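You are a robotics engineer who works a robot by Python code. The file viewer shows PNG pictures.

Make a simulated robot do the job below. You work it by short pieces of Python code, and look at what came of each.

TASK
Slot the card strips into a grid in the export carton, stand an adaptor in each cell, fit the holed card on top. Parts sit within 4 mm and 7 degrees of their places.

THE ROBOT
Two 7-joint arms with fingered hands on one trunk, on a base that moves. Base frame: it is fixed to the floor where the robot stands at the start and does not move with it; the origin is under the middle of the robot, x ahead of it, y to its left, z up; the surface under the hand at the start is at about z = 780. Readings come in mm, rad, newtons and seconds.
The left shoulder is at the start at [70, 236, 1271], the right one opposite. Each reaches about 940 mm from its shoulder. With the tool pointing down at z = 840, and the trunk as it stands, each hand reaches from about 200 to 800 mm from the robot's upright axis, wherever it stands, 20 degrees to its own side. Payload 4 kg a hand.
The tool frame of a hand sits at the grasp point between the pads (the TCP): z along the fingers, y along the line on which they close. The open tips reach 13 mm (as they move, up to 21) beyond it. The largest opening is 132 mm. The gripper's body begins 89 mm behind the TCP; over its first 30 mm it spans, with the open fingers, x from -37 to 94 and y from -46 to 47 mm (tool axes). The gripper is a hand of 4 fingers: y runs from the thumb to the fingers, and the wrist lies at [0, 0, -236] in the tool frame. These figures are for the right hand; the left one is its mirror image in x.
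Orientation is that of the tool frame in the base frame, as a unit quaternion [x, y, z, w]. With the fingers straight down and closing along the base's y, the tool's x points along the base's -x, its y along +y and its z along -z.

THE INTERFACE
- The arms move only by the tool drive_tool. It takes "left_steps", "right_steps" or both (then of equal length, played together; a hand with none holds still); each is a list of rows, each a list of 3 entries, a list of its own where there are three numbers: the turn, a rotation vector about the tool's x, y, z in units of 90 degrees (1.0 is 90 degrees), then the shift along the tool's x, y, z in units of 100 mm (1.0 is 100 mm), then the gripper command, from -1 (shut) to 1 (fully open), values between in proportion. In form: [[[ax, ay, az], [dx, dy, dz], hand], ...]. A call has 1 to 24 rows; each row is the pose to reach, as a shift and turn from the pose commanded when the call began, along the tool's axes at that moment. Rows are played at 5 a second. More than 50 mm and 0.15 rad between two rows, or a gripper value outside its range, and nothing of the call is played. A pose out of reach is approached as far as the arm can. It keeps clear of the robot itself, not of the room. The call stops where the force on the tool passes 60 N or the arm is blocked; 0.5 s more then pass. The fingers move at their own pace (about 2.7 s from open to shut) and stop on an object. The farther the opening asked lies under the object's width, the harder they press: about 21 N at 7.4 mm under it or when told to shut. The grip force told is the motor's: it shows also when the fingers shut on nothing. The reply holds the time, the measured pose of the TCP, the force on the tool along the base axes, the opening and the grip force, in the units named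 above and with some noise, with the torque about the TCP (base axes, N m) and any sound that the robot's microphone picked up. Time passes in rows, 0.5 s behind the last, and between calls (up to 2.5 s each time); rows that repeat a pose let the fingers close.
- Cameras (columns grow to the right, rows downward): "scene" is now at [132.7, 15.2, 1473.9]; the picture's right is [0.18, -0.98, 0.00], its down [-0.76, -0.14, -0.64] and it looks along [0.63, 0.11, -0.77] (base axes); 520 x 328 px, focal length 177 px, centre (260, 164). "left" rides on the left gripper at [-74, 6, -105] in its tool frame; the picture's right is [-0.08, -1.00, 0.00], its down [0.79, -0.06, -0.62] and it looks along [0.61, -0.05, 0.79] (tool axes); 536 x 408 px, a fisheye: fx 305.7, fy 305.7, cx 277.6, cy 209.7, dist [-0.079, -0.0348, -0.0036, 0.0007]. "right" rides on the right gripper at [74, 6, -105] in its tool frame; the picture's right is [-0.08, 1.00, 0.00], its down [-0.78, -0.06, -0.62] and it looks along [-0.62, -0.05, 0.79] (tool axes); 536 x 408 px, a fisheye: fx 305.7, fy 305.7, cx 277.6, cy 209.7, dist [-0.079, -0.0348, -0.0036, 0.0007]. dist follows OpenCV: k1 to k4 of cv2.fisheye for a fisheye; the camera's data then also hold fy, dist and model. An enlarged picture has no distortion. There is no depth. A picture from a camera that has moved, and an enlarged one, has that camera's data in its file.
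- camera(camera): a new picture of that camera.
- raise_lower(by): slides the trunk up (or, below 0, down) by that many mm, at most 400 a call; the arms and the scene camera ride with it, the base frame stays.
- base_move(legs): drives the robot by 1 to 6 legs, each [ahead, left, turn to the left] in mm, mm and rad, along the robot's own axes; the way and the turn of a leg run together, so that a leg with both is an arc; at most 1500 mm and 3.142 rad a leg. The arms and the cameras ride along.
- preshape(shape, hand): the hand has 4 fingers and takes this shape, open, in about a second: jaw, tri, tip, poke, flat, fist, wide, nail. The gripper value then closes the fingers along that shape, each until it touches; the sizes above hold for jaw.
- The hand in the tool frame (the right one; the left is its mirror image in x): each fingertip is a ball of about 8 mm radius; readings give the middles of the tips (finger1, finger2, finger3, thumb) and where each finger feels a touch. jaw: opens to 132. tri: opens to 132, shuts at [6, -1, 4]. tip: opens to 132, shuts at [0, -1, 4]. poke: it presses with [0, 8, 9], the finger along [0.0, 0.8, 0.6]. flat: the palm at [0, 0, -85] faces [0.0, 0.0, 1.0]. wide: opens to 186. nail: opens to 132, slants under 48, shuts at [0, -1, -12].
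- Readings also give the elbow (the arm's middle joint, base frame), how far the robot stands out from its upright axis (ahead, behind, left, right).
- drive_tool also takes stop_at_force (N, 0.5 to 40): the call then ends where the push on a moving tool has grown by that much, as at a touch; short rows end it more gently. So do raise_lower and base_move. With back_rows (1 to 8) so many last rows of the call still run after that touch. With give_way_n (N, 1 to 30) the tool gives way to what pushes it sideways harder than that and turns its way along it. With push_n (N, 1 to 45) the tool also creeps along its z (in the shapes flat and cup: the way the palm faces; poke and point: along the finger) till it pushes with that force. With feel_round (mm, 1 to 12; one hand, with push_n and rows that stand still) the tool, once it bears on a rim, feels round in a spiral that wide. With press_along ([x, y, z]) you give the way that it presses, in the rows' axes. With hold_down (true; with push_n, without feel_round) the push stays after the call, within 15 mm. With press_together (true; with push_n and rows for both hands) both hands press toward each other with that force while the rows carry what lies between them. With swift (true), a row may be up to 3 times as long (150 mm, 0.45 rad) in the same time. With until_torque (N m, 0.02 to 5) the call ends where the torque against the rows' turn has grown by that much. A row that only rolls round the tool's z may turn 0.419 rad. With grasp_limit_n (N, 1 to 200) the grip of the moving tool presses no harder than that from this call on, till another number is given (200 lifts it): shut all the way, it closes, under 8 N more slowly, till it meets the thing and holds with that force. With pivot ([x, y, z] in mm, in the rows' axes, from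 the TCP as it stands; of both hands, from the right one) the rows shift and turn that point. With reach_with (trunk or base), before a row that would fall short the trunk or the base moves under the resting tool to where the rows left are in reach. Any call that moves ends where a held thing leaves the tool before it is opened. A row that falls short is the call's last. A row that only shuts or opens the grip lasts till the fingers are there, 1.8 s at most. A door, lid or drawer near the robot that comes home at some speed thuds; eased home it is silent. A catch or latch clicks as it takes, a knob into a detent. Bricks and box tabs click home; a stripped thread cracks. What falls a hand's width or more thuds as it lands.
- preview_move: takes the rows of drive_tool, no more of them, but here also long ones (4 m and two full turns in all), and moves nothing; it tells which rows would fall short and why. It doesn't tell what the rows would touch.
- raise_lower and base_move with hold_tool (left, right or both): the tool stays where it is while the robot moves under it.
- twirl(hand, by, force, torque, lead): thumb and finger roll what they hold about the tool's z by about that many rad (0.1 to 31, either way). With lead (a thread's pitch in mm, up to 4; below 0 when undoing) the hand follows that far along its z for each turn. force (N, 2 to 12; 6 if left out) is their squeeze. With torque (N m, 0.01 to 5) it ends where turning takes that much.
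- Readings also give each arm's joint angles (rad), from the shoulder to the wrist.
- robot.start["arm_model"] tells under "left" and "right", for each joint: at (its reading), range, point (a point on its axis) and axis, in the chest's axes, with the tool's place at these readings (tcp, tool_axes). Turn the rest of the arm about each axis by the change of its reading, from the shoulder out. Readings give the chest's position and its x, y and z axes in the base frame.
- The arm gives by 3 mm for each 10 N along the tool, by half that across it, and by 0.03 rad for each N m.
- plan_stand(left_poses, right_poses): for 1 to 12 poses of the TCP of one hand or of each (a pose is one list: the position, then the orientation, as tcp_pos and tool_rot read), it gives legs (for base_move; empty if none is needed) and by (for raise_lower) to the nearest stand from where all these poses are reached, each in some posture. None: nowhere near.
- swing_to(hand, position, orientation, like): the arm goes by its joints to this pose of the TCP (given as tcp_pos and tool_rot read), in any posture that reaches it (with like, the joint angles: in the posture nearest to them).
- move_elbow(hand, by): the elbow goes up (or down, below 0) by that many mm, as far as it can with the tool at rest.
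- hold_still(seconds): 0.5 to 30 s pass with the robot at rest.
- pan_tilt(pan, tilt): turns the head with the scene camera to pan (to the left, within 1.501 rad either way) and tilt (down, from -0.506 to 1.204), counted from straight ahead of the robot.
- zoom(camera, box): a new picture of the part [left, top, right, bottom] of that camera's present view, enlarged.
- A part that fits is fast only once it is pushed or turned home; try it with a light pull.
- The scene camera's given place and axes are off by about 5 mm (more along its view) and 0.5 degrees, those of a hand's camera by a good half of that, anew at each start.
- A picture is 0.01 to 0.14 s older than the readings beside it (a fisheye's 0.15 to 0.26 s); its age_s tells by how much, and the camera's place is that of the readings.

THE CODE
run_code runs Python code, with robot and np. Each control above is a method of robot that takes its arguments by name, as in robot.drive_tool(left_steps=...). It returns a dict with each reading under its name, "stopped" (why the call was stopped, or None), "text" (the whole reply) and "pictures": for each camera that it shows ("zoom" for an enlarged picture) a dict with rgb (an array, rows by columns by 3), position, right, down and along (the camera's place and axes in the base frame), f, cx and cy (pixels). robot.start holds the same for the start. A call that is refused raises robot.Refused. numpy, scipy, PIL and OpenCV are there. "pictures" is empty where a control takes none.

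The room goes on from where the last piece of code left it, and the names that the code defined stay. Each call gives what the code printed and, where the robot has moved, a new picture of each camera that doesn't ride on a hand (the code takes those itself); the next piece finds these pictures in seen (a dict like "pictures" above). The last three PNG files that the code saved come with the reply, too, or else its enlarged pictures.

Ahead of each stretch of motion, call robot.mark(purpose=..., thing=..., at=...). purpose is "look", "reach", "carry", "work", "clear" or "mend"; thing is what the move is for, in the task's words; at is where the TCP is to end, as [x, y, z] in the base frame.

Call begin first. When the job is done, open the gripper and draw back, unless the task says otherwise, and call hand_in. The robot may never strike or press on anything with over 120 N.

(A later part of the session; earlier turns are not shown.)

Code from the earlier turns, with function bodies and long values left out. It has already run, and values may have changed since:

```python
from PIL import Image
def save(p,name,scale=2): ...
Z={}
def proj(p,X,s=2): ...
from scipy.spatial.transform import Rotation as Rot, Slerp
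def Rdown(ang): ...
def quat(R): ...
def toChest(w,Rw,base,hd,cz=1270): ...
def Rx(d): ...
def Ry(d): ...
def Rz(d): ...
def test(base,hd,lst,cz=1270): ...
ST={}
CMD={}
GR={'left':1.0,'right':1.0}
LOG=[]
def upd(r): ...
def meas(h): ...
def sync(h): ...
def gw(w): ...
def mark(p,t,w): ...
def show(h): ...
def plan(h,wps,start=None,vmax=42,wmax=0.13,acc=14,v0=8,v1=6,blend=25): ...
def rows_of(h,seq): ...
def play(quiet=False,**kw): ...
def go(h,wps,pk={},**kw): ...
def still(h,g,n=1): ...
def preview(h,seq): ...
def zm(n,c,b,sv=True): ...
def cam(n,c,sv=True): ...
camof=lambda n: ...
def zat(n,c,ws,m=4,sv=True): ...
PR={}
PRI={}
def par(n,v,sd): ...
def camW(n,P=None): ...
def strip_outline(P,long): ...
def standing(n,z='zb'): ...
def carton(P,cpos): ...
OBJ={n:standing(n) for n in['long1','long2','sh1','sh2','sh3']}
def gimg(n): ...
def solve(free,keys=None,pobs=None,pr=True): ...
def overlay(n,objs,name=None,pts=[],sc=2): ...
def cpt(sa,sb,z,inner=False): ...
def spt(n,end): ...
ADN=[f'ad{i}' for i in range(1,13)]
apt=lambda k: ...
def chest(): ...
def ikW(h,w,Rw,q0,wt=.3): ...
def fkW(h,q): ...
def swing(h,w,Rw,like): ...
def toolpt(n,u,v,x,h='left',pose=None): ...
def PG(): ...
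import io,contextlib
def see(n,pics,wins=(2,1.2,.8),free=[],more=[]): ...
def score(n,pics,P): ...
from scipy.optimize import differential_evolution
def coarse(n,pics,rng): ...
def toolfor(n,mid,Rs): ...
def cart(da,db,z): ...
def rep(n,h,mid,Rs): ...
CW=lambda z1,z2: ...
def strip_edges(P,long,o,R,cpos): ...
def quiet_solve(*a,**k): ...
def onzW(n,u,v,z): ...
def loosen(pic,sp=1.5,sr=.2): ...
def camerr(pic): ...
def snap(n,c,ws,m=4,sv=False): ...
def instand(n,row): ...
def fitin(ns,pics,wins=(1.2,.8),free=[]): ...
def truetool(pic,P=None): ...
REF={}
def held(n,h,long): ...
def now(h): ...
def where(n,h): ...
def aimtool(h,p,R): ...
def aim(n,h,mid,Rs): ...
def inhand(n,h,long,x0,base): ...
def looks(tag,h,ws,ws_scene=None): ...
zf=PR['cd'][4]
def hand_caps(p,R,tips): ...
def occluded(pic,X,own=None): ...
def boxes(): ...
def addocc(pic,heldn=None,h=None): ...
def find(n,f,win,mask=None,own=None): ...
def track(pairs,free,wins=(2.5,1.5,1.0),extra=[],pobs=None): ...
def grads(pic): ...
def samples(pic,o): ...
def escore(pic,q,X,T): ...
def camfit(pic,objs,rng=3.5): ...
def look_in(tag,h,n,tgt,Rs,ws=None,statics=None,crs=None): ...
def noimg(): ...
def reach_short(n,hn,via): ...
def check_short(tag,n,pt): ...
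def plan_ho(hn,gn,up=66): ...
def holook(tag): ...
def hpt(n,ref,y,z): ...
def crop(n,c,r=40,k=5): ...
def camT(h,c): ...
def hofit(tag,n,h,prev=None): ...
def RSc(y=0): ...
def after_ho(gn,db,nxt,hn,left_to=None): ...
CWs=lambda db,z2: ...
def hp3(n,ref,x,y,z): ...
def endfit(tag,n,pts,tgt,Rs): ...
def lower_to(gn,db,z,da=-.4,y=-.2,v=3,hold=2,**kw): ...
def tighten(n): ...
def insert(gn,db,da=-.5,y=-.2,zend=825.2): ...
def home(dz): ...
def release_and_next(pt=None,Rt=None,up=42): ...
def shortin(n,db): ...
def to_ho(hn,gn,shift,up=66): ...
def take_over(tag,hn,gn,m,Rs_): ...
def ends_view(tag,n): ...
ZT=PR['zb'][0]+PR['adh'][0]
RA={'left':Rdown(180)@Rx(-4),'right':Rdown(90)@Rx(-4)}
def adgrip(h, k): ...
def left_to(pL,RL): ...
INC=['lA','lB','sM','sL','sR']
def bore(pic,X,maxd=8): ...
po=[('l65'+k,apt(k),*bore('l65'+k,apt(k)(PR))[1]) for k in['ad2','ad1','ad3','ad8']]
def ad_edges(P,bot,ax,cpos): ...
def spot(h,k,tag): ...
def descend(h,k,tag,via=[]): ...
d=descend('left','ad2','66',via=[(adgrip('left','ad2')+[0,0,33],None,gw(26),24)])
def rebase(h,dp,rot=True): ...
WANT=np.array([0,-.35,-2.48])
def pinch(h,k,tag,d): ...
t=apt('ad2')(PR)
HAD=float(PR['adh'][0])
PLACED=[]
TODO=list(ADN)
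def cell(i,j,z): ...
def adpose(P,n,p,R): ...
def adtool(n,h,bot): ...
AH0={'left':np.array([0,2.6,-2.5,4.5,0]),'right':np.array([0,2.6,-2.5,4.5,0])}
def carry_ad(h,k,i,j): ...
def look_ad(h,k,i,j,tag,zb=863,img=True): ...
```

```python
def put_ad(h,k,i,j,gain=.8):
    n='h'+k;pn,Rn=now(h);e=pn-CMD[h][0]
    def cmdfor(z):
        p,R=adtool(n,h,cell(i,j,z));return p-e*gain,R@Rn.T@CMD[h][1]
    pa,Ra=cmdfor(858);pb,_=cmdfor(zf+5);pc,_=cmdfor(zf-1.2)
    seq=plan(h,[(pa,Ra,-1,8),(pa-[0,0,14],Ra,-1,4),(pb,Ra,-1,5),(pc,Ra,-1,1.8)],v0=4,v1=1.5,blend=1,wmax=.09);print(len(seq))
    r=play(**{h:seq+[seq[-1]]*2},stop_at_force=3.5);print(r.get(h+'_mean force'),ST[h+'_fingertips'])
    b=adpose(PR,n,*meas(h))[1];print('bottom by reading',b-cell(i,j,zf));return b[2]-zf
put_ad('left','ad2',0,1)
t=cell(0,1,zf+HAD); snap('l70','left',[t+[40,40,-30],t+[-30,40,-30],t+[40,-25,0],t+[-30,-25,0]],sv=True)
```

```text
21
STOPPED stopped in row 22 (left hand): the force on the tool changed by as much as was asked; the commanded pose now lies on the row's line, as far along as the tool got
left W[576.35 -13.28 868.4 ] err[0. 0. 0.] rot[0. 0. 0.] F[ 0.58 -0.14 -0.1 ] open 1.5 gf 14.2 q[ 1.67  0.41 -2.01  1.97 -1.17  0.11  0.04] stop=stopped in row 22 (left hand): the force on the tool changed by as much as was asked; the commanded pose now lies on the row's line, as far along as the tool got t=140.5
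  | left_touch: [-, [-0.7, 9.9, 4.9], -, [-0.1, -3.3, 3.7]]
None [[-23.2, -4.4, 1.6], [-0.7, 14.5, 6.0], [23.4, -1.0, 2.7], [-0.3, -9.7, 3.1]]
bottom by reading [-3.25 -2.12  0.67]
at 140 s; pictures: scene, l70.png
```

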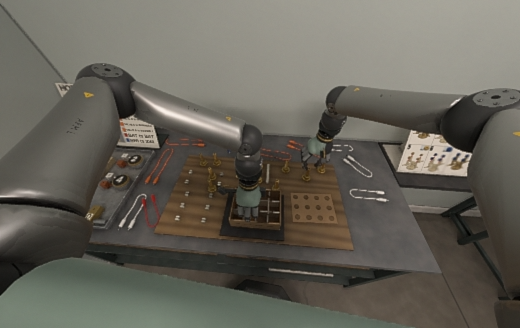

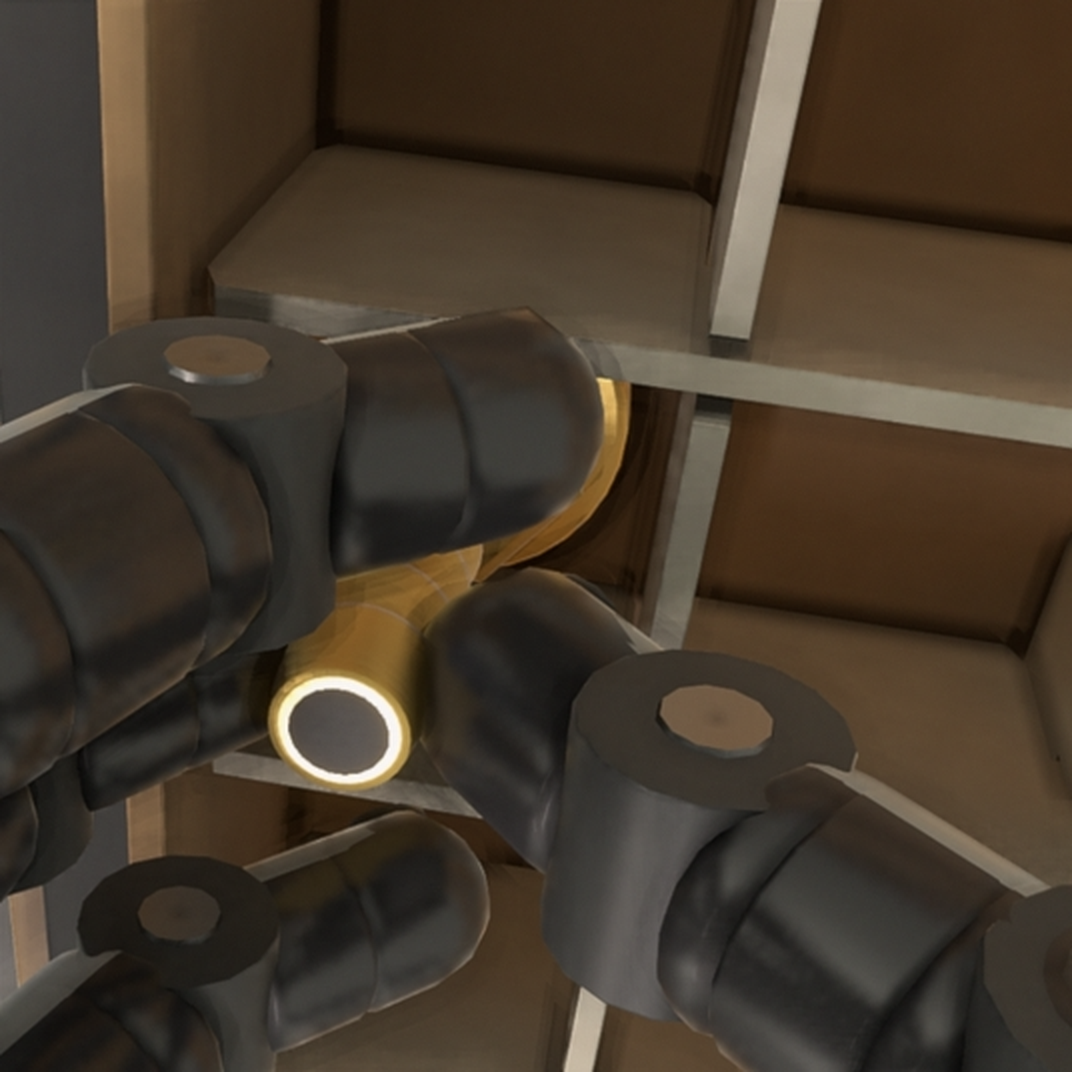

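```python
def check_placed(tag):
    snap('s'+tag,'scene',CW(845,872)[:4]+[cart(60,80,875),cart(60,-80,875)]);addocc('s'+tag);pic='s'+tag
    Z[pic]['caps']+=[(q+[0,0,15],q+[0,0,HAD],7.5) for q in PLACED]
    with contextlib.redirect_stdout(io.StringIO()): track([(pic,'carton')],[Z[pic]['pg']],wins=(1.5,1),pobs=[])
    out=[]
    for c in PLACED:
        t=c+[0,0,HAD]; snap('stmp','scene',[t+[s*14,u*14,0] for s in(-1,1) for u in(-1,1)],m=6); b=bore('stmp',t,8)
        out.append(None if b is None else (onzW('stmp',*b[1],t[2])-t)[:2].round(1).tolist())
    print('stem tops off their cell middles',out)
def release_to(h,i,j,nxt):
    p,R=CMD[h];PLACED.append(cell(i,j,zf));mark('clear','adaptor',p+[0,0,26])
    play(quiet=True,**{h:[(p,R,gw(22))]*2})
    pt=adgrip(h,nxt);mark('reach','adaptor',pt);zt_=p[2]+32
    seq=plan(h,[([p[0],p[1],zt_],None,gw(22),12),([pt[0],pt[1],zt_],RA[h],gw(26),42),(pt+[0,0,23],None,gw(26),10)],blend=13,v0=4,v1=3,acc=13)
    play(**{h:seq+[seq[-1]]})
def grab(h,k,tag):
    X,xt=spot(h,k,tag); PR[k]=PR[k]+.5*(X[:2]-PR[k]); pt=adgrip(h,k)+RA[h]@[0,-1.8,0]
    pn,_=now(h); want=adgrip(h,k)*[0,0,1]+np.r_[X[:2],0]-RA[h]@[0,-.8+1.8,4]*[1,1,0]
    rebase(h,.7*(pn-CMD[h][0])); seq=plan(h,[(want+[0,0,15],RA[h],gw(26),8),(want,RA[h],gw(26),6)],v0=5,v1=2,blend=3)
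    play(**{h:seq+[seq[-1]]}); X,xt=spot(h,k,tag+'b'); d=RA[h]@(xt-WANT-[0,1.8,0]); print(k,'in tool',xt,'left to correct',d)
    if np.hypot(d[0],d[1])>3: raise RuntimeError('off')
    p=CMD[h][0]+d*[.7,.7,0]
    play(**{h:[(p,RA[h],gw(26)),(p,RA[h],-1),(p,RA[h],-1),(p,RA[h],-1)]},grasp_limit_n=12)
    tc=ST.get(h+'_touch'); 
    if not(tc and tc[1] and tc[3]): raise RuntimeError('no pinch')
release_to('left',0,1,'ad1'); check_placed('71'); print(spot('left','ad1','71')); save(Z['s71'],'view.png')
```

```text
| left_touch: [-, -, -, [6.3, -22.6, 15.7]]
left W[712.11 172.04 879.1 ] err[ 2.09 -0.26 -0.19] rot[-0.01  0.08 -0.21] F[0.82 0.42 0.2 ] open 25.8 gf 0.2 q[ 1.79  0.77 -2.16  1.73 -1.15  0.15 -0.56] stop=None t=146.4
stem tops off their cell middles [[-2.1, -1.3]]
(array([710.49, 170.69, 858.74]), array([ 2.48, -0.31, 20.88]))
at 146 s; pictures: scene, view.png
```

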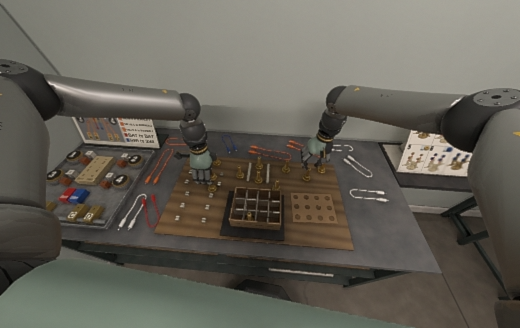

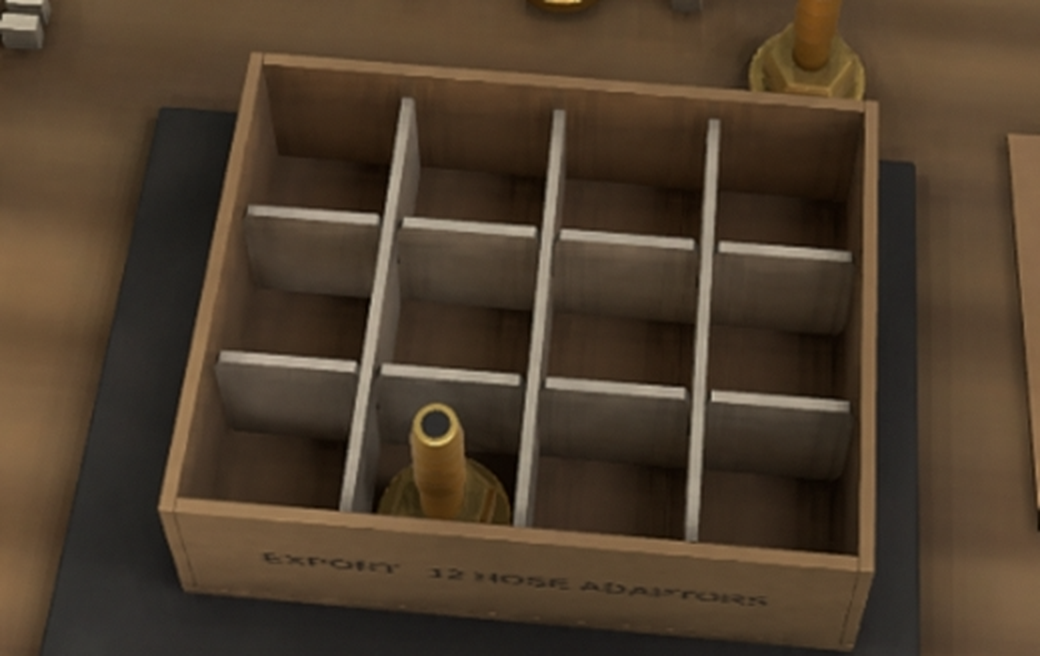

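```python
AH0['left']=np.array([0,4.2,-2.5,9,0]);AH0['right']=np.array([0,4.2,-2.5,9,0])
def release_to(h,i,j,nxt,c=None):
    p,R=CMD[h];PLACED.append(cell(i,j,zf));mark('clear','adaptor',p+[0,0,26])
    play(quiet=True,**{h:[(p+[0,0,.5],R,gw(19)),(p+[0,0,.5],R,gw(19))]})
    pt=adgrip(h,nxt);mark('reach','adaptor',pt);zt_=p[2]+32
    seq=plan(h,[([p[0],p[1],zt_],None,gw(19),12),([pt[0],pt[1],zt_],RA[h],gw(26),42),(pt+[0,0,23],None,gw(26),10)],blend=13,v0=4,v1=3,acc=13)
    play(**{h:seq+[seq[-1]]})
grab('left','ad1','72'); carry_ad('left','ad1',1,1); look_ad('left','ad1',1,1,'73')
```

```text
left W[710.33 172.37 855.  ] err[-1.43  1.69 -1.29] rot[-0.01  0.08 -0.21] F[-0.36 -0.63  0.4 ] open 25.8 gf 0.0 q[ 1.74  0.75 -2.17  1.7  -1.11  0.12 -0.57] stop=None t=147.6
ad1 in tool [-1.91  0.89 -3.2 ] left to correct [0.61 1.91 0.68]
left W[713.02 173.67 855.5 ] err[ 0.82  1.65 -0.79] rot[-0.01  0.08 -0.21] F[-0.    0.82  1.1 ] open 4.2 gf 5.8 q[ 1.74  0.76 -2.17  1.7  -1.11  0.12 -0.57] stop=None t=149.4
  | left_touch: [-, [1.6, 7.7, 5.4], -, [1.3, -3.8, 4.1]]
STOPPED stopped in row 4 (left hand): the held thing left the tool; the commanded pose is now the measured one
left W[714.19 172.56 892.9 ] err[0. 0. 0.] rot[0. 0. 0.] F[ 0.03 -0.32 -0.2 ] open 0.6 gf 7.3 q[ 1.81  0.78 -2.15  1.74 -1.18  0.15 -0.56] stop=stopped in row 4 (left hand): the held thing left the tool; the commanded pose is now the measured one t=150.5
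camfit l73 [-2.71  1.2   5.53] [-0.35  0.03 -0.11] [('carton', 80), ('lA', 0), ('lB', 37), ('sM', 20), ('sL', 6), ('sR', 3)]
no bore
had1 [ 2.13  4.98 -1.21  2.02  6.49] +- [1.3  0.94 1.13 1.28 1.45]
s73/had1@s73 22 0.79
bottom off [ 84.64 173.44 -30.82] lean [1.78 6.95] true-cmd [-2.15  1.13  7.08] true-read [-2.15  1.13  7.08]
at 151 s; pictures: scene, view.png
```

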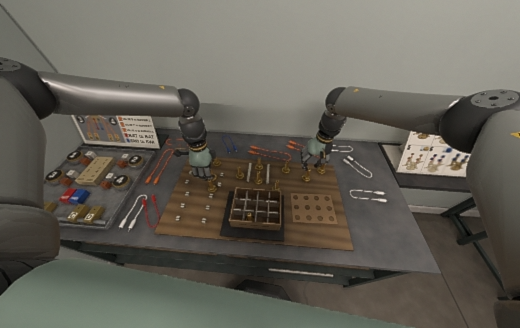

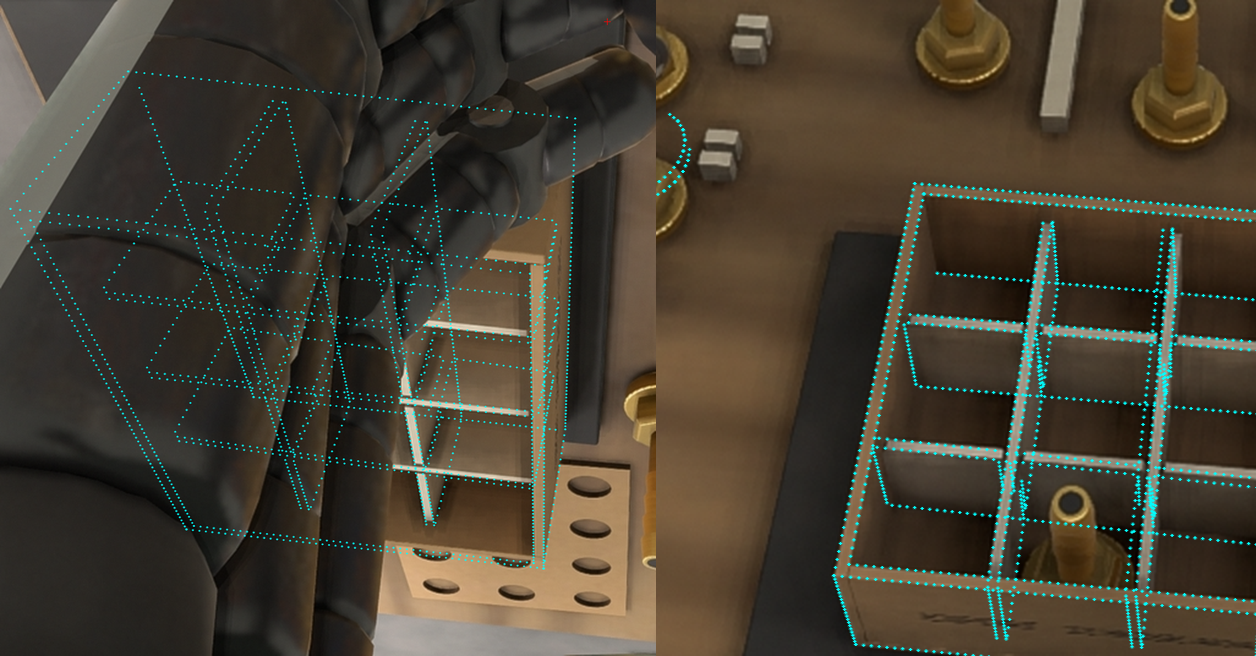

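```python
print(LOG[-1].split('left_joint')[0])
TODO.append('ad1')
t=apt('ad1')(PR); snap('l74','left',[t+[40,35,-70],t+[-40,35,-70],t+[40,-35,0],t+[-40,-35,0]]); snap('s74','scene',[t+[50,65,-70],t+[-50,-65,-70],t+[50,-65,40],t+[-30,65,40]])
overlay('l74',['ad1'],pts=[t]);overlay('s74',['ad1','ad3'],pts=[t])
```

```text
clock: 150.5
left_tcp_pos: [653.0, 336.8, 892.9]
left_tool_rot: [0.785, -0.618, -0.019, 0.027]
left_wrist_force: [0.1, -0.3, -0.2]
left_ft_torque: [-0.04, 0.03, -0.01]
left_opening: 0.6
left_gripper_force: 7.3
left_shape: jaw
left_fingertips: [[-23.3, -0.4, 3.2], [0.7, 8.7, 4.4], [23.6, 1.8, 2.7], [-0.7, -4.6, 0.5]]
at 151 s; pictures: l74_o.png, s74_o.png
```

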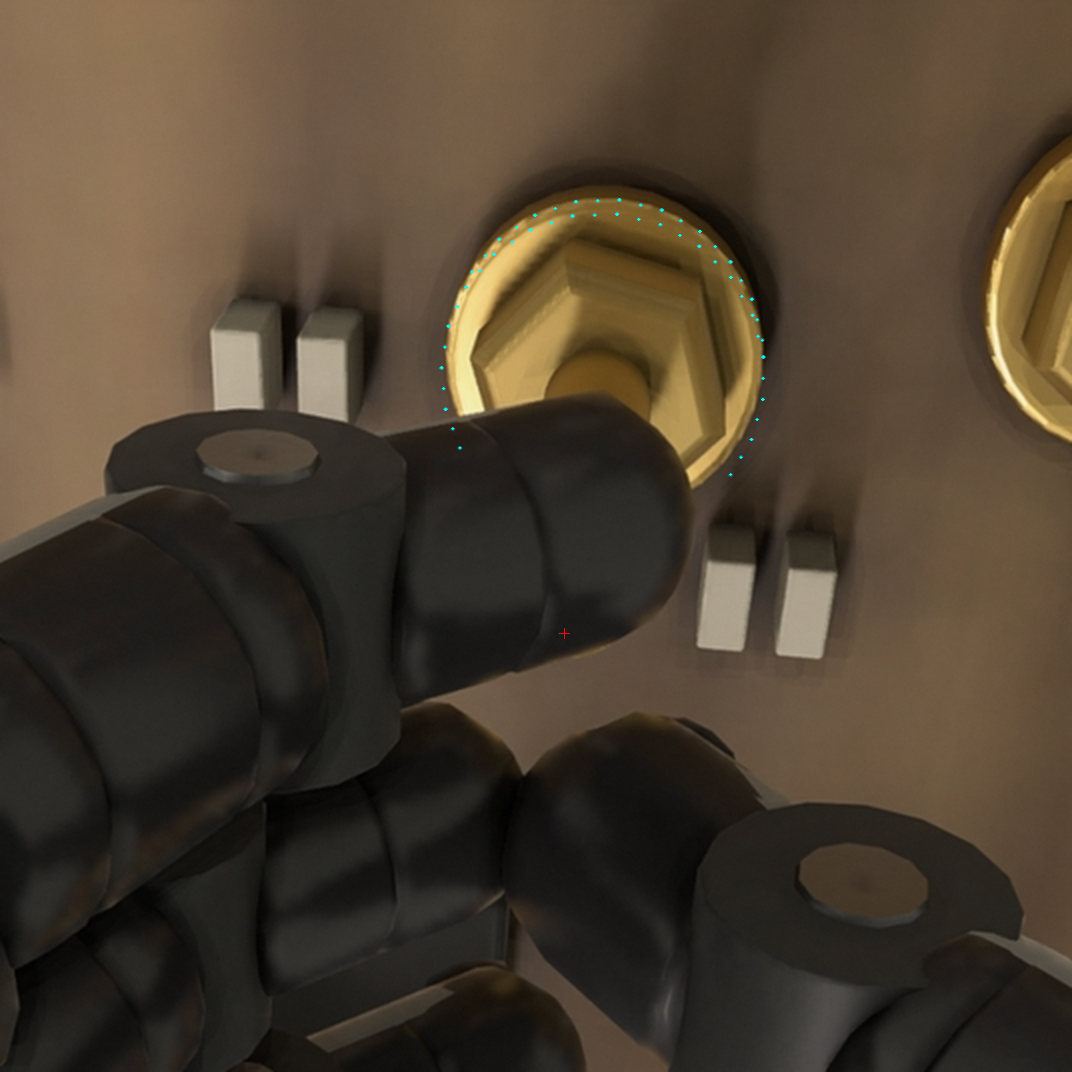

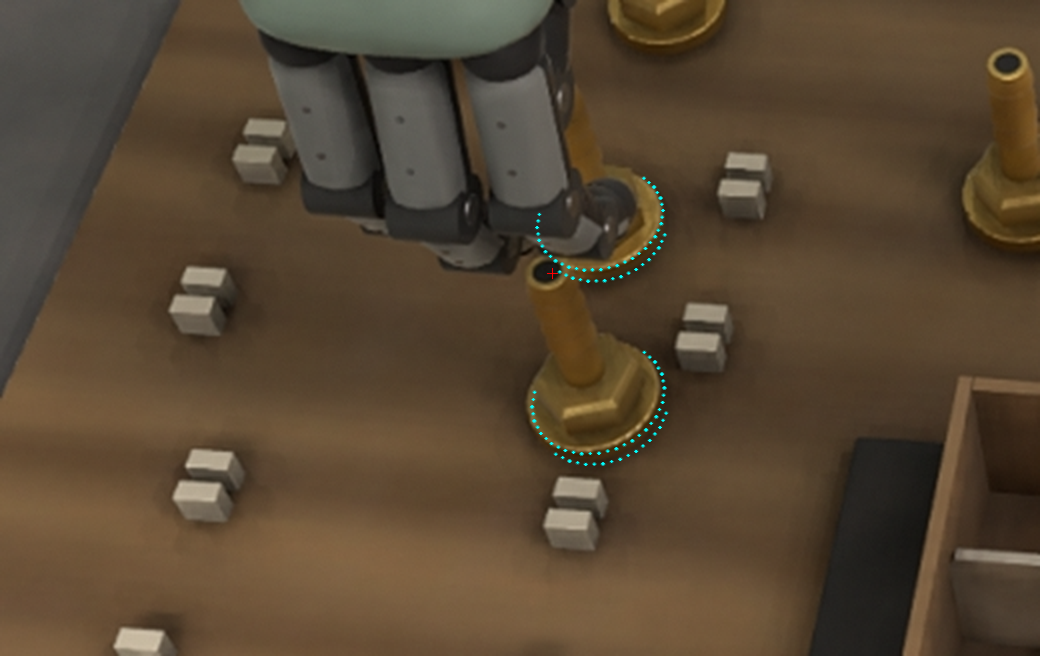

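```python
mark('mend','adaptor',adgrip('left','ad1'))
r=upd(robot.preshape(shape='tip',hand='left')); GR['left']=1.; show('left'); print(ST['left_fingertips'],ST['left_shape'])
cam('l75','left'); p=CMD['left'][0]; snap('s75','scene',[p+[110,60,60],p+[-130,-60,-60],p+[110,-60,60],p+[-130,60,-60]],sv=True)
```

```text
left W[713.04 173.77 894.4 ] err[-1.15  1.21  1.5 ] rot[0. 0. 0.] F[ 0.1  -0.85 -0.4 ] open 132.2 gf 0.1 q[ 1.81  0.78 -2.15  1.74 -1.18  0.15 -0.56] stop=None t=151.4
[[-22.3, 99.2, -9.1], [-0.3, 72.0, 5.8], [22.5, 94.9, -4.7], [0.0, -68.1, 7.3]] tip
at 151 s; pictures: scene, l75.png, s75.png
```

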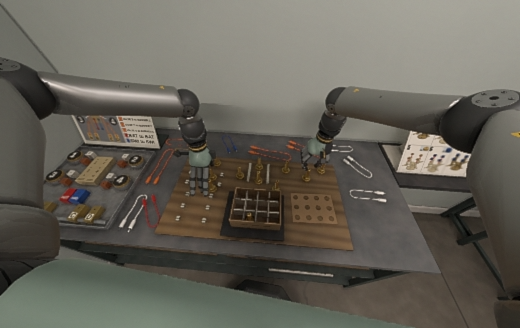

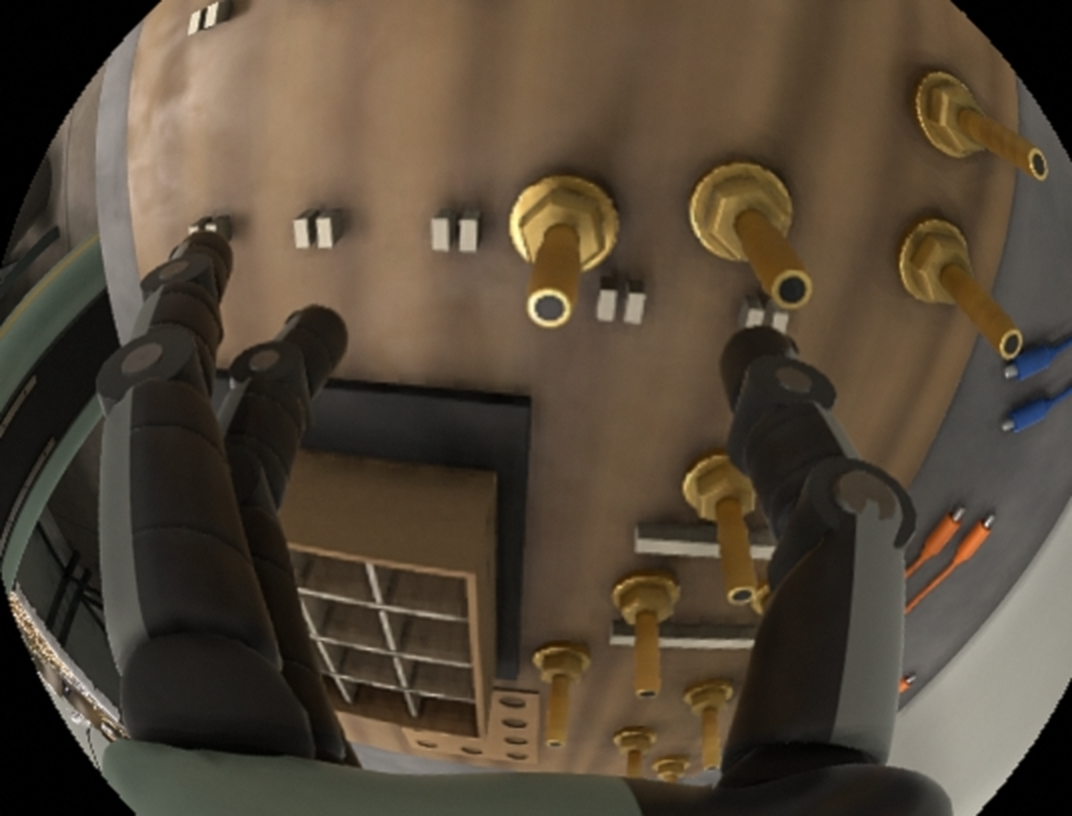

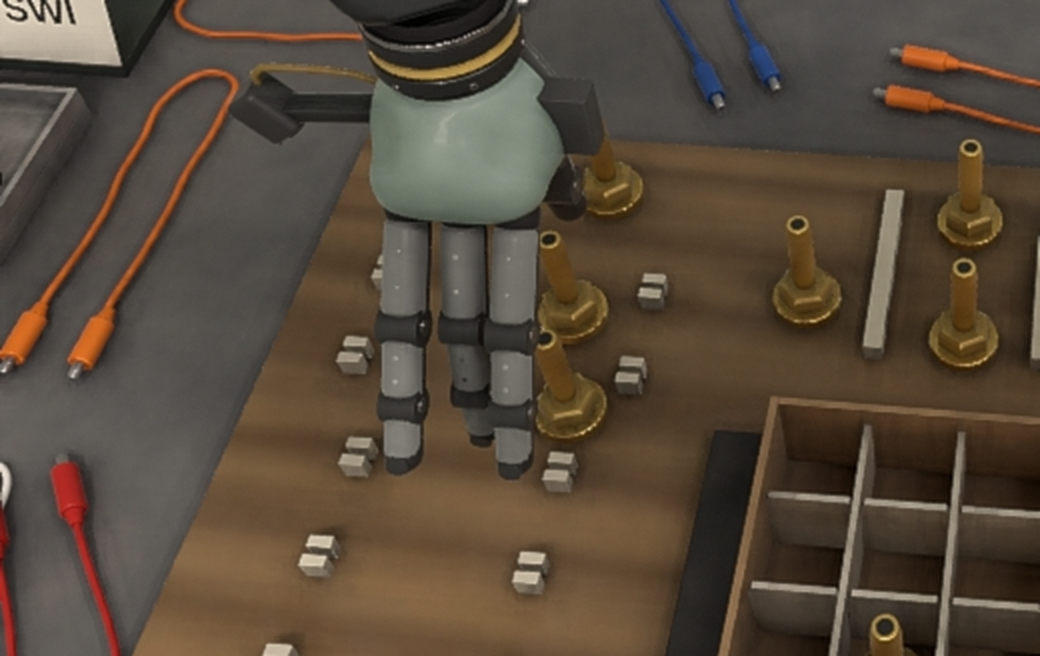

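```python
for n in INC: PR[n]=PRI[n][0].copy()
def gridfit(pic):
    with contextlib.redirect_stdout(io.StringIO()):
        g=Z[pic]['pg'];PRI[g]=(np.zeros(6),np.array([1,1,1,.1,.1,.1]));track([(pic,'carton')],[g],wins=(1.5,1),pobs=[])
        track([(pic,o) for o in['carton']+INC],INC+[g],wins=(1.8,1.2,.8),pobs=[])
    for n in INC: PRI[n]=(PR[n].copy(),np.array([.6,.6,.6,1.]))
    print([(n,(Rz(-PR['carton'][2])[:2,:2]@(PR[n][:2]-PR['carton'][:2])).round(1).tolist(),round(PR[n][2]-PR['carton'][2],1),round(PR[n][3],1)) for n in INC])
check_placed('76');gridfit('s76');overlay('s76',['carton']+INC)
YAW={'left':135,'right':225};DEP=11.5
RA={h:Rdown(YAW[h])@Rx(-4) for h in YAW}
def adgrip(h,k): return np.r_[PR[k],ZT-DEP]-RA[h]@[0,-.8,4]
WANT=RA['left'].T@np.array([0,0,DEP])+[0,-.8,4]
def adtool(n,h,bot):
    x=PR[n];Rh=Rot.from_rotvec(np.radians([x[3],x[4],0])).as_matrix();R=Rdown(YAW[h])@Rh.T
    return np.array(bot)+[0,0,HAD]-R@x[:3],R
PR['ad1']=onzW('s74',546,271,ZT)[:2];print(PR['ad1'],onzW('l75',549,307,ZT) if 0 else '')
pt=adgrip('left','ad1');mark('mend','adaptor',pt)
seq=plan('left',[(pt+[0,0,44],Rdown(150)@Rx(-4),gw(26),26),(pt+[0,0,30],RA['left'],gw(26),26)],v0=5,v1=3,wmax=.07,blend=10);print(len(seq))
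play(left=seq+[seq[-1]]);print(ST['left_fingertips']);print(spot('left','ad1','77'))
```

```text
stem tops off their cell middles [[-1.8, -1.2]]
[('lA', [-22.3, 0.5], np.float64(-1.2), np.float64(-1.5)), ('lB', [23.2, 0.5], np.float64(0.2), np.float64(0.1)), ('sM', [1.3, 2.0], np.float64(-89.5), np.float64(-1.6)), ('sL', [0.0, 45.5], np.float64(-89.9), np.float64(0.1)), ('sR', [-0.2, -43.4], np.float64(-91.9), np.float64(0.4))]
[711.01 173.43] 
20
left W[709.25 175.93 882.3 ] err[-1.4   2.13  1.01] rot[ 0.1  -0.1   0.02] F[-0.97  0.65  1.2 ] open 26.1 gf 0.1 q[ 1.81  0.74 -2.19  1.76 -1.16  0.11 -1.29] stop=None t=156.0
[[-22.6, 100.8, -11.3], [0.1, 21.4, 4.4], [22.7, 102.2, -11.3], [-0.6, -22.3, 3.4]]
(array([712.06, 170.82, 858.74]), array([ 1.24, -6.21, 22.27]))
at 156 s; pictures: scene, s76_o.png
```

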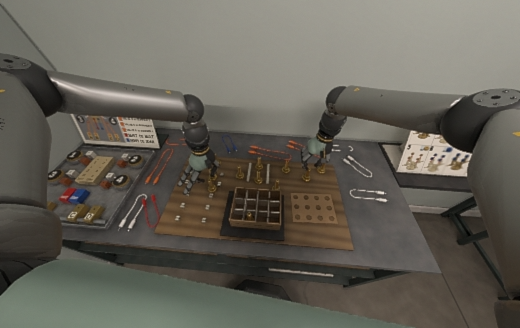

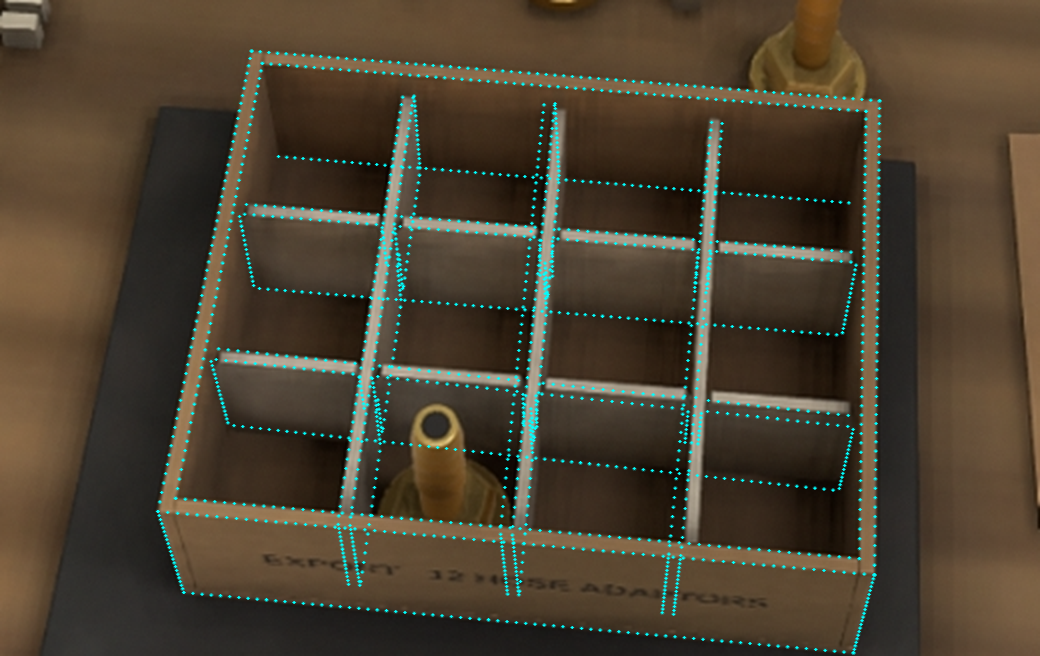

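```python
def gridreset():
    c=PR['carton']
    for n,(a,b,y) in {'lA':(-22.4,.4,0),'lB':(22.7,.4,0),'sL':(0,45.4,-90),'sM':(0,.4,-90),'sR':(0,-44.6,-90)}.items(): par(n,[*cart(a,b,0)[:2],c[2]+y,0],[.7,.7,.6,.7])
gridreset();Z['s76']['boxes']=boxes()
with contextlib.redirect_stdout(io.StringIO()): track([('s76',o) for o in['carton']+INC],INC+[Z['s76']['pg']],wins=(1.3,.9,.7),pobs=[])
print([(n,(Rz(-PR['carton'][2])[:2,:2]@(PR[n][:2]-PR['carton'][:2])).round(1).tolist(),round(PR[n][2]-PR['carton'][2],1),round(PR[n][3],1)) for n in INC]);overlay('s76',['carton']+INC)
for n in INC: PRI[n]=(PR[n].copy(),np.array([.4,.4,.4,.6]))
def grab(h,k,tag,lim=16):
    X,xt=spot(h,k,tag); pn,_=now(h); want=np.r_[X[:2],ZT-DEP]-RA[h]@[0,-.8,4]
    rebase(h,.7*(pn-CMD[h][0])); seq=plan(h,[(want+[0,0,20],RA[h],gw(26),7),(want,RA[h],gw(26),6)],v0=4,v1=2,blend=3)
    play(**{h:seq+[seq[-1]]*2}); X,xt=spot(h,k,tag+'b'); d=RA[h]@(xt-WANT); print(k,'in tool',xt,'left to correct',d)
    if np.hypot(d[0],d[1])>3.5: raise RuntimeError('off')
    p=CMD[h][0]+d*[.75,.75,.5]
    play(**{h:[(p,RA[h],gw(26))]+[(p,RA[h],-1)]*4},grasp_limit_n=lim); print(ST[h+'_fingertips'])
    tc=ST.get(h+'_touch')
    if not(tc and tc[1] and tc[3]): raise RuntimeError('no pinch')
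    if ST[h+'_gripper_force']<10: raise RuntimeError('weak pinch')
grab('left','ad1','78')
t=apt('ad1')(PR); snap('l79','left',[t+[30,25,-70],t+[-30,25,-70],t+[30,-25,0],t+[-30,-25,0]],sv=True)
```

```text
[('lA', [-22.1, 0.3], np.float64(0.2), np.float64(0.2)), ('lB', [23.2, 0.4], np.float64(0.2), np.float64(0.1)), ('sM', [-0.1, 0.1], np.float64(-89.5), np.float64(0.2)), ('sL', [-0.0, 45.5], np.float64(-89.9), np.float64(0.1)), ('sR', [0.0, -45.7], np.float64(-89.8), np.float64(-0.5))]
left W[710.27 171.25 851.3 ] err[-1.42  0.07  0.01] rot[0.07 0.   0.18] F[-0.03  0.73 -0.2 ] open 26.1 gf 0.1 q[ 1.75  0.72 -2.2   1.72 -1.11  0.07 -1.3 ] stop=None t=157.6
ad1 in tool [-0.31  0.17 -6.43] left to correct [ 0.05  0.39 -1.03]
left W[710.44 170.7  850.9 ] err[-1.28 -0.78  0.13] rot[ 0.1  -0.11  0.17] F[ 0.92  0.39 -0.3 ] open 9.2 gf 16.2 q[ 1.75  0.72 -2.2   1.72 -1.11  0.07 -1.3 ] stop=None t=159.6
  | left_touch: [-, [-0.1, 6.9, 3.5], -, [-0.2, -7.1, 3.0]]
[[-23.0, 87.1, -0.4], [0.1, 11.5, 4.8], [23.8, 88.4, -0.6], [0.1, -12.6, 3.1]]
at 160 s; pictures: scene, s76_o.png, l79.png
```

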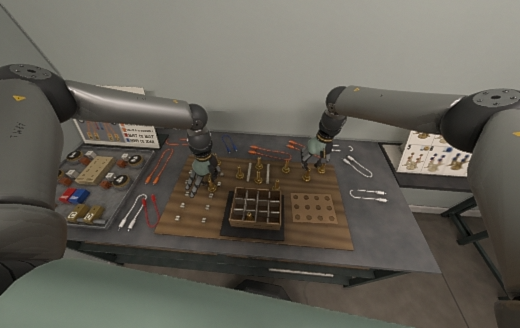

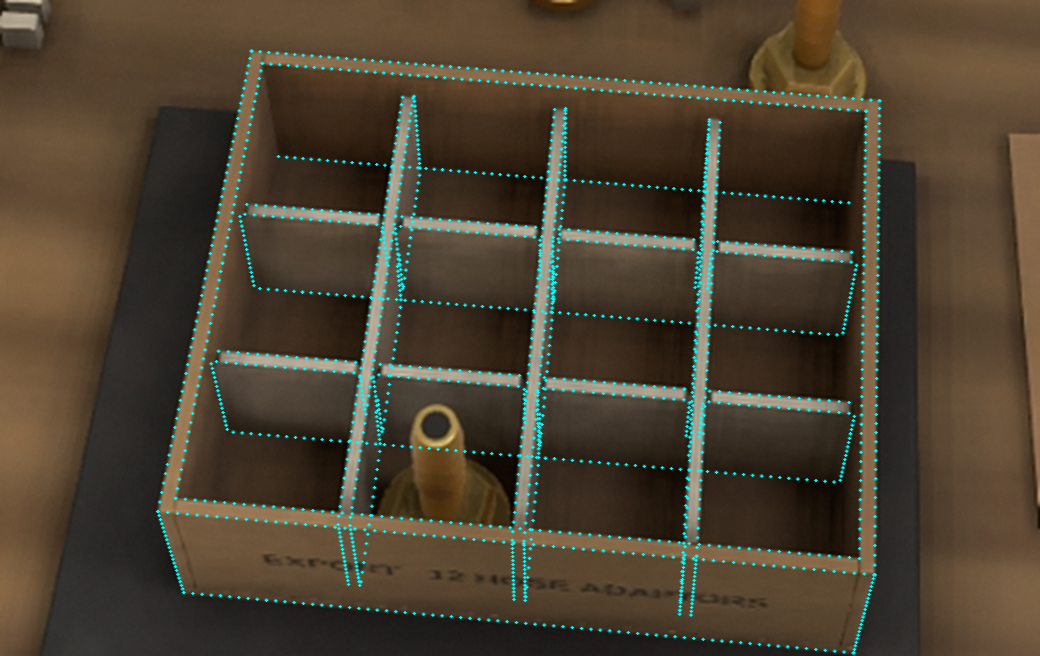

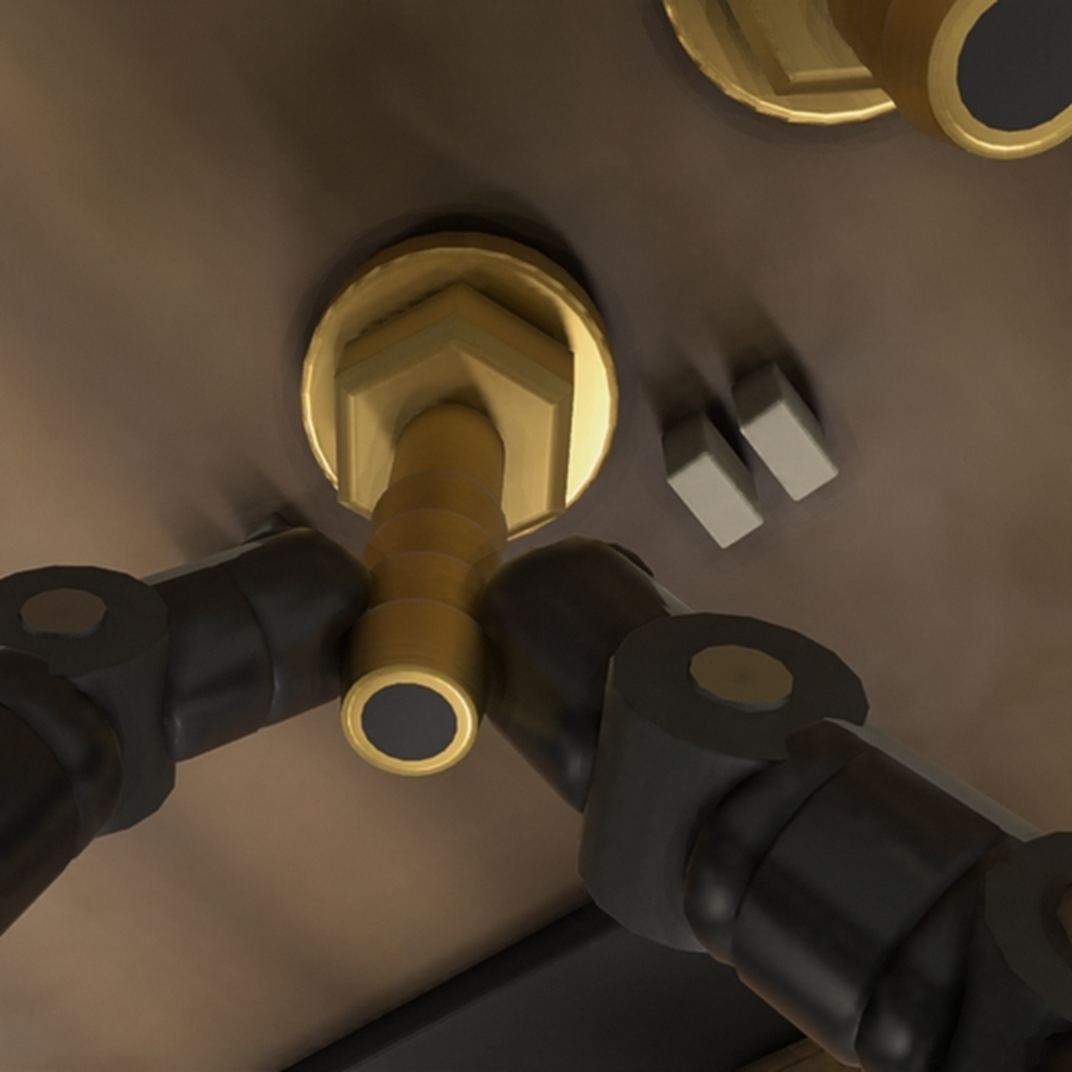

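```python
AH0={h:np.array([0,.3,-7.3,4.3,0]) for h in YAW}
def carry_ad(h,k,i,j):
    n='h'+k;par(n,AH0[h],[1.5,1.,1.2,3,3]);TODO.remove(k)
    p0=CMD[h][0];ph,Rh=adtool(n,h,cell(i,j,863));pf,_=adtool(n,h,cell(i,j,zf))
    zc=864.
    for X,zt_ in [(PR[o],ZT) for o in TODO]+[(c[:2],zf+HAD) for c in PLACED]:
        d=ph[:2]-p0[:2];t=np.clip((X-p0[:2])@d/(d@d),0,1)
        if np.linalg.norm(p0[:2]+t*d-X)<36 and 0<t<1: zc=max(zc,zt_+7)
    zt_=zc+5+HAD+AH0[h][2]
    mark('carry','adaptor',pf)
    seq=plan(h,[([p0[0],p0[1],zt_],None,-1,22),([ph[0],ph[1],zt_],Rh,-1,36),(ph,Rh,-1,10)],blend=14,v0=3,v1=3,acc=9)
    r=play(**{h:seq+[seq[-1]]*3}); print(ST[h+'_fingertips'])
    if r['stopped']: TODO.append(k); raise RuntimeError('stopped')
carry_ad('left','ad1',1,1); look_ad('left','ad1',1,1,'80')
```

```text
left W[619.31 -10.17 924.9 ] err[-1.39  1.24 -0.7 ] rot[-0.2   0.01  0.28] F[ 0.17 -0.14 -0.8 ] open 9.1 gf 16.1 q[ 1.86  0.38 -2.03  2.   -1.19  0.16 -0.7 ] stop=None t=163.1
  | left_touch: [-, [-0.5, 6.0, 4.6], -, [0.2, -7.3, 3.3]]
[[-23.0, 84.4, 2.5], [0.1, 11.5, 4.8], [23.2, 87.5, -0.7], [0.1, -12.6, 3.1]]
camfit l80 [ 0.35  0.63 -0.92] [ 0.   -0.04 -0.19] [('carton', 166), ('lA', 45), ('lB', 109), ('sM', 47), ('sL', 97), ('sR', 64)]
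had1 [-0.69  0.63 -7.7   4.41  0.27] +- [0.3  0.23 0.19 0.22 0.29]
l80/had1@l80 46 0.27; s80/had1@s80 43 0.13
bottom off [-1.33  2.1   1.09] lean [0.34 0.32] true-cmd [-1.58  1.58  0.66] true-read [-0.19  0.34  1.36]
at 163 s; pictures: scene, view.png
```

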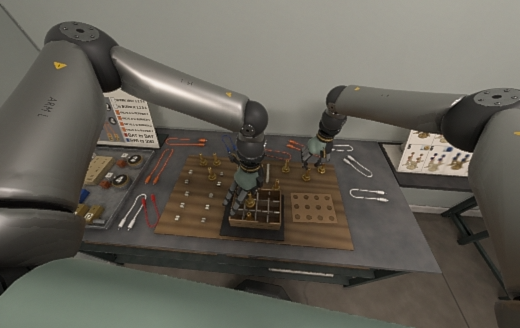

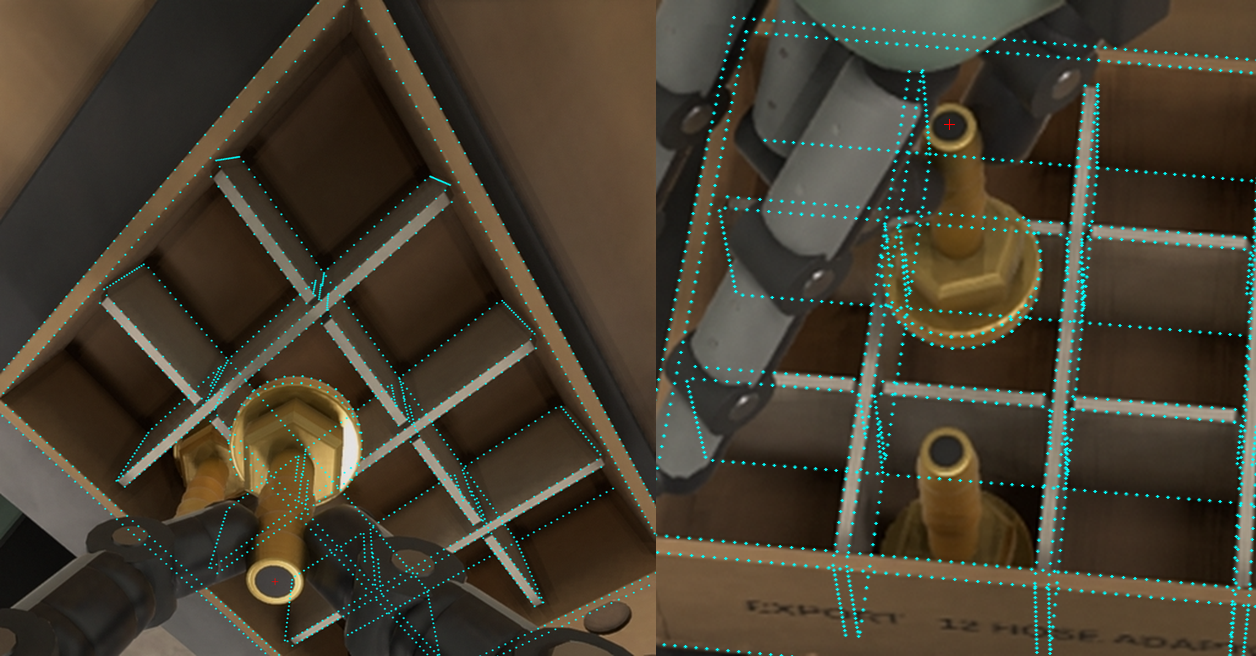

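```python
def cmd_ad(h,k,i,j,z,gain):
    n='h'+k;pn,Rn=now(h);p,R=adtool(n,h,cell(i,j,z));return p-(pn-CMD[h][0])*gain,R@Rn.T@CMD[h][1]
def put_ad(h,k,i,j,tag):
    n='h'+k
    pa,Ra=cmd_ad(h,k,i,j,857,.6);pb,_=cmd_ad(h,k,i,j,zf+8,.6)
    seq=plan(h,[(pa,Ra,-1,4),(pa-[0,0,14],Ra,-1,4),(pb,Ra,-1,5)],v0=3,v1=2,blend=1,wmax=.09)
    r=play(quiet=True,**{h:seq+[seq[-1]]},stop_at_force=4)
    if r['stopped']: show(h); raise RuntimeError('touched on the way down')
    PRI[n]=(PR[n].copy(),np.array([.5,.5,.4,1,1])); look_ad(h,k,i,j,tag,zb=zf+8)
    pc,Rc=cmd_ad(h,k,i,j,zf-.8,.9);p0=CMD[h][0]
    if np.linalg.norm((pc-p0)[:2])>4: raise RuntimeError('large correction')
    seq=plan(h,[(np.r_[pc[:2],p0[2]-3],Rc,-1,2.5),(pc,Rc,-1,1.8)],v0=2,v1=1.2,blend=1)
    r=play(**{h:seq+[seq[-1]]},stop_at_force=3.5);print(r.get(h+'_mean force'),'bottom by reading',adpose(PR,n,*meas(h))[1]-cell(i,j,zf))
def release_to(h,i,j,nxt,zt_=None):
    p,R=CMD[h];PLACED.append(cell(i,j,zf));mark('clear','adaptor',p+[0,0,30])
    play(quiet=True,**{h:[(p+[0,0,.5],R,gw(20)),(p+[0,0,.5],R,gw(20))]})
    pt=adgrip(h,nxt);mark('reach','adaptor',pt);zt_=p[2]+38
    seq=plan(h,[([p[0],p[1],zt_],None,gw(20),12),([pt[0],pt[1],zt_],RA[h],gw(26),42),(pt+[0,0,29],None,gw(26),10)],blend=13,v0=4,v1=3,acc=13)
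    play(**{h:seq+[seq[-1]]})
put_ad('left','ad1',1,1,'81')
```

```text
| left_touch: [-, [0.1, 6.0, 4.2], -, [-0.2, -6.4, 2.9]]
camfit l81 [ 0.63  0.22 -2.02] [ 0.15  0.26 -0.3 ] [('carton', 213), ('lA', 85), ('lB', 68), ('sM', 66), ('sL', 79), ('sR', 67)]
had1 [-0.6   0.47 -7.68  4.33 -0.15] +- [0.34 0.27 0.35 0.29 0.44]
l81/had1@l81 7 0.36; s81/had1@s81 7 0.33
bottom off [1.05 0.94 0.77] lean [-0.21 -0.32] true-cmd [-0.22  1.69  1.2 ] true-read [-0.53  0.05 -1.2 ]
left W[619.91 -13.61 864.1 ] err[-0.27  0.04  2.44] rot[ 0.22 -0.1  -0.  ] F[-0.17 -0.68  0.  ] open 9.1 gf 15.6 q[ 1.73  0.33 -2.09  1.91 -1.14  0.04 -0.73] stop=None t=168.2
  | left_touch: [-, [0.0, 6.1, 4.2], -, [0.2, -7.0, 3.0]]
None bottom by reading [ 0.31 -1.14  0.57]
at 168 s; pictures: scene, view.png
```

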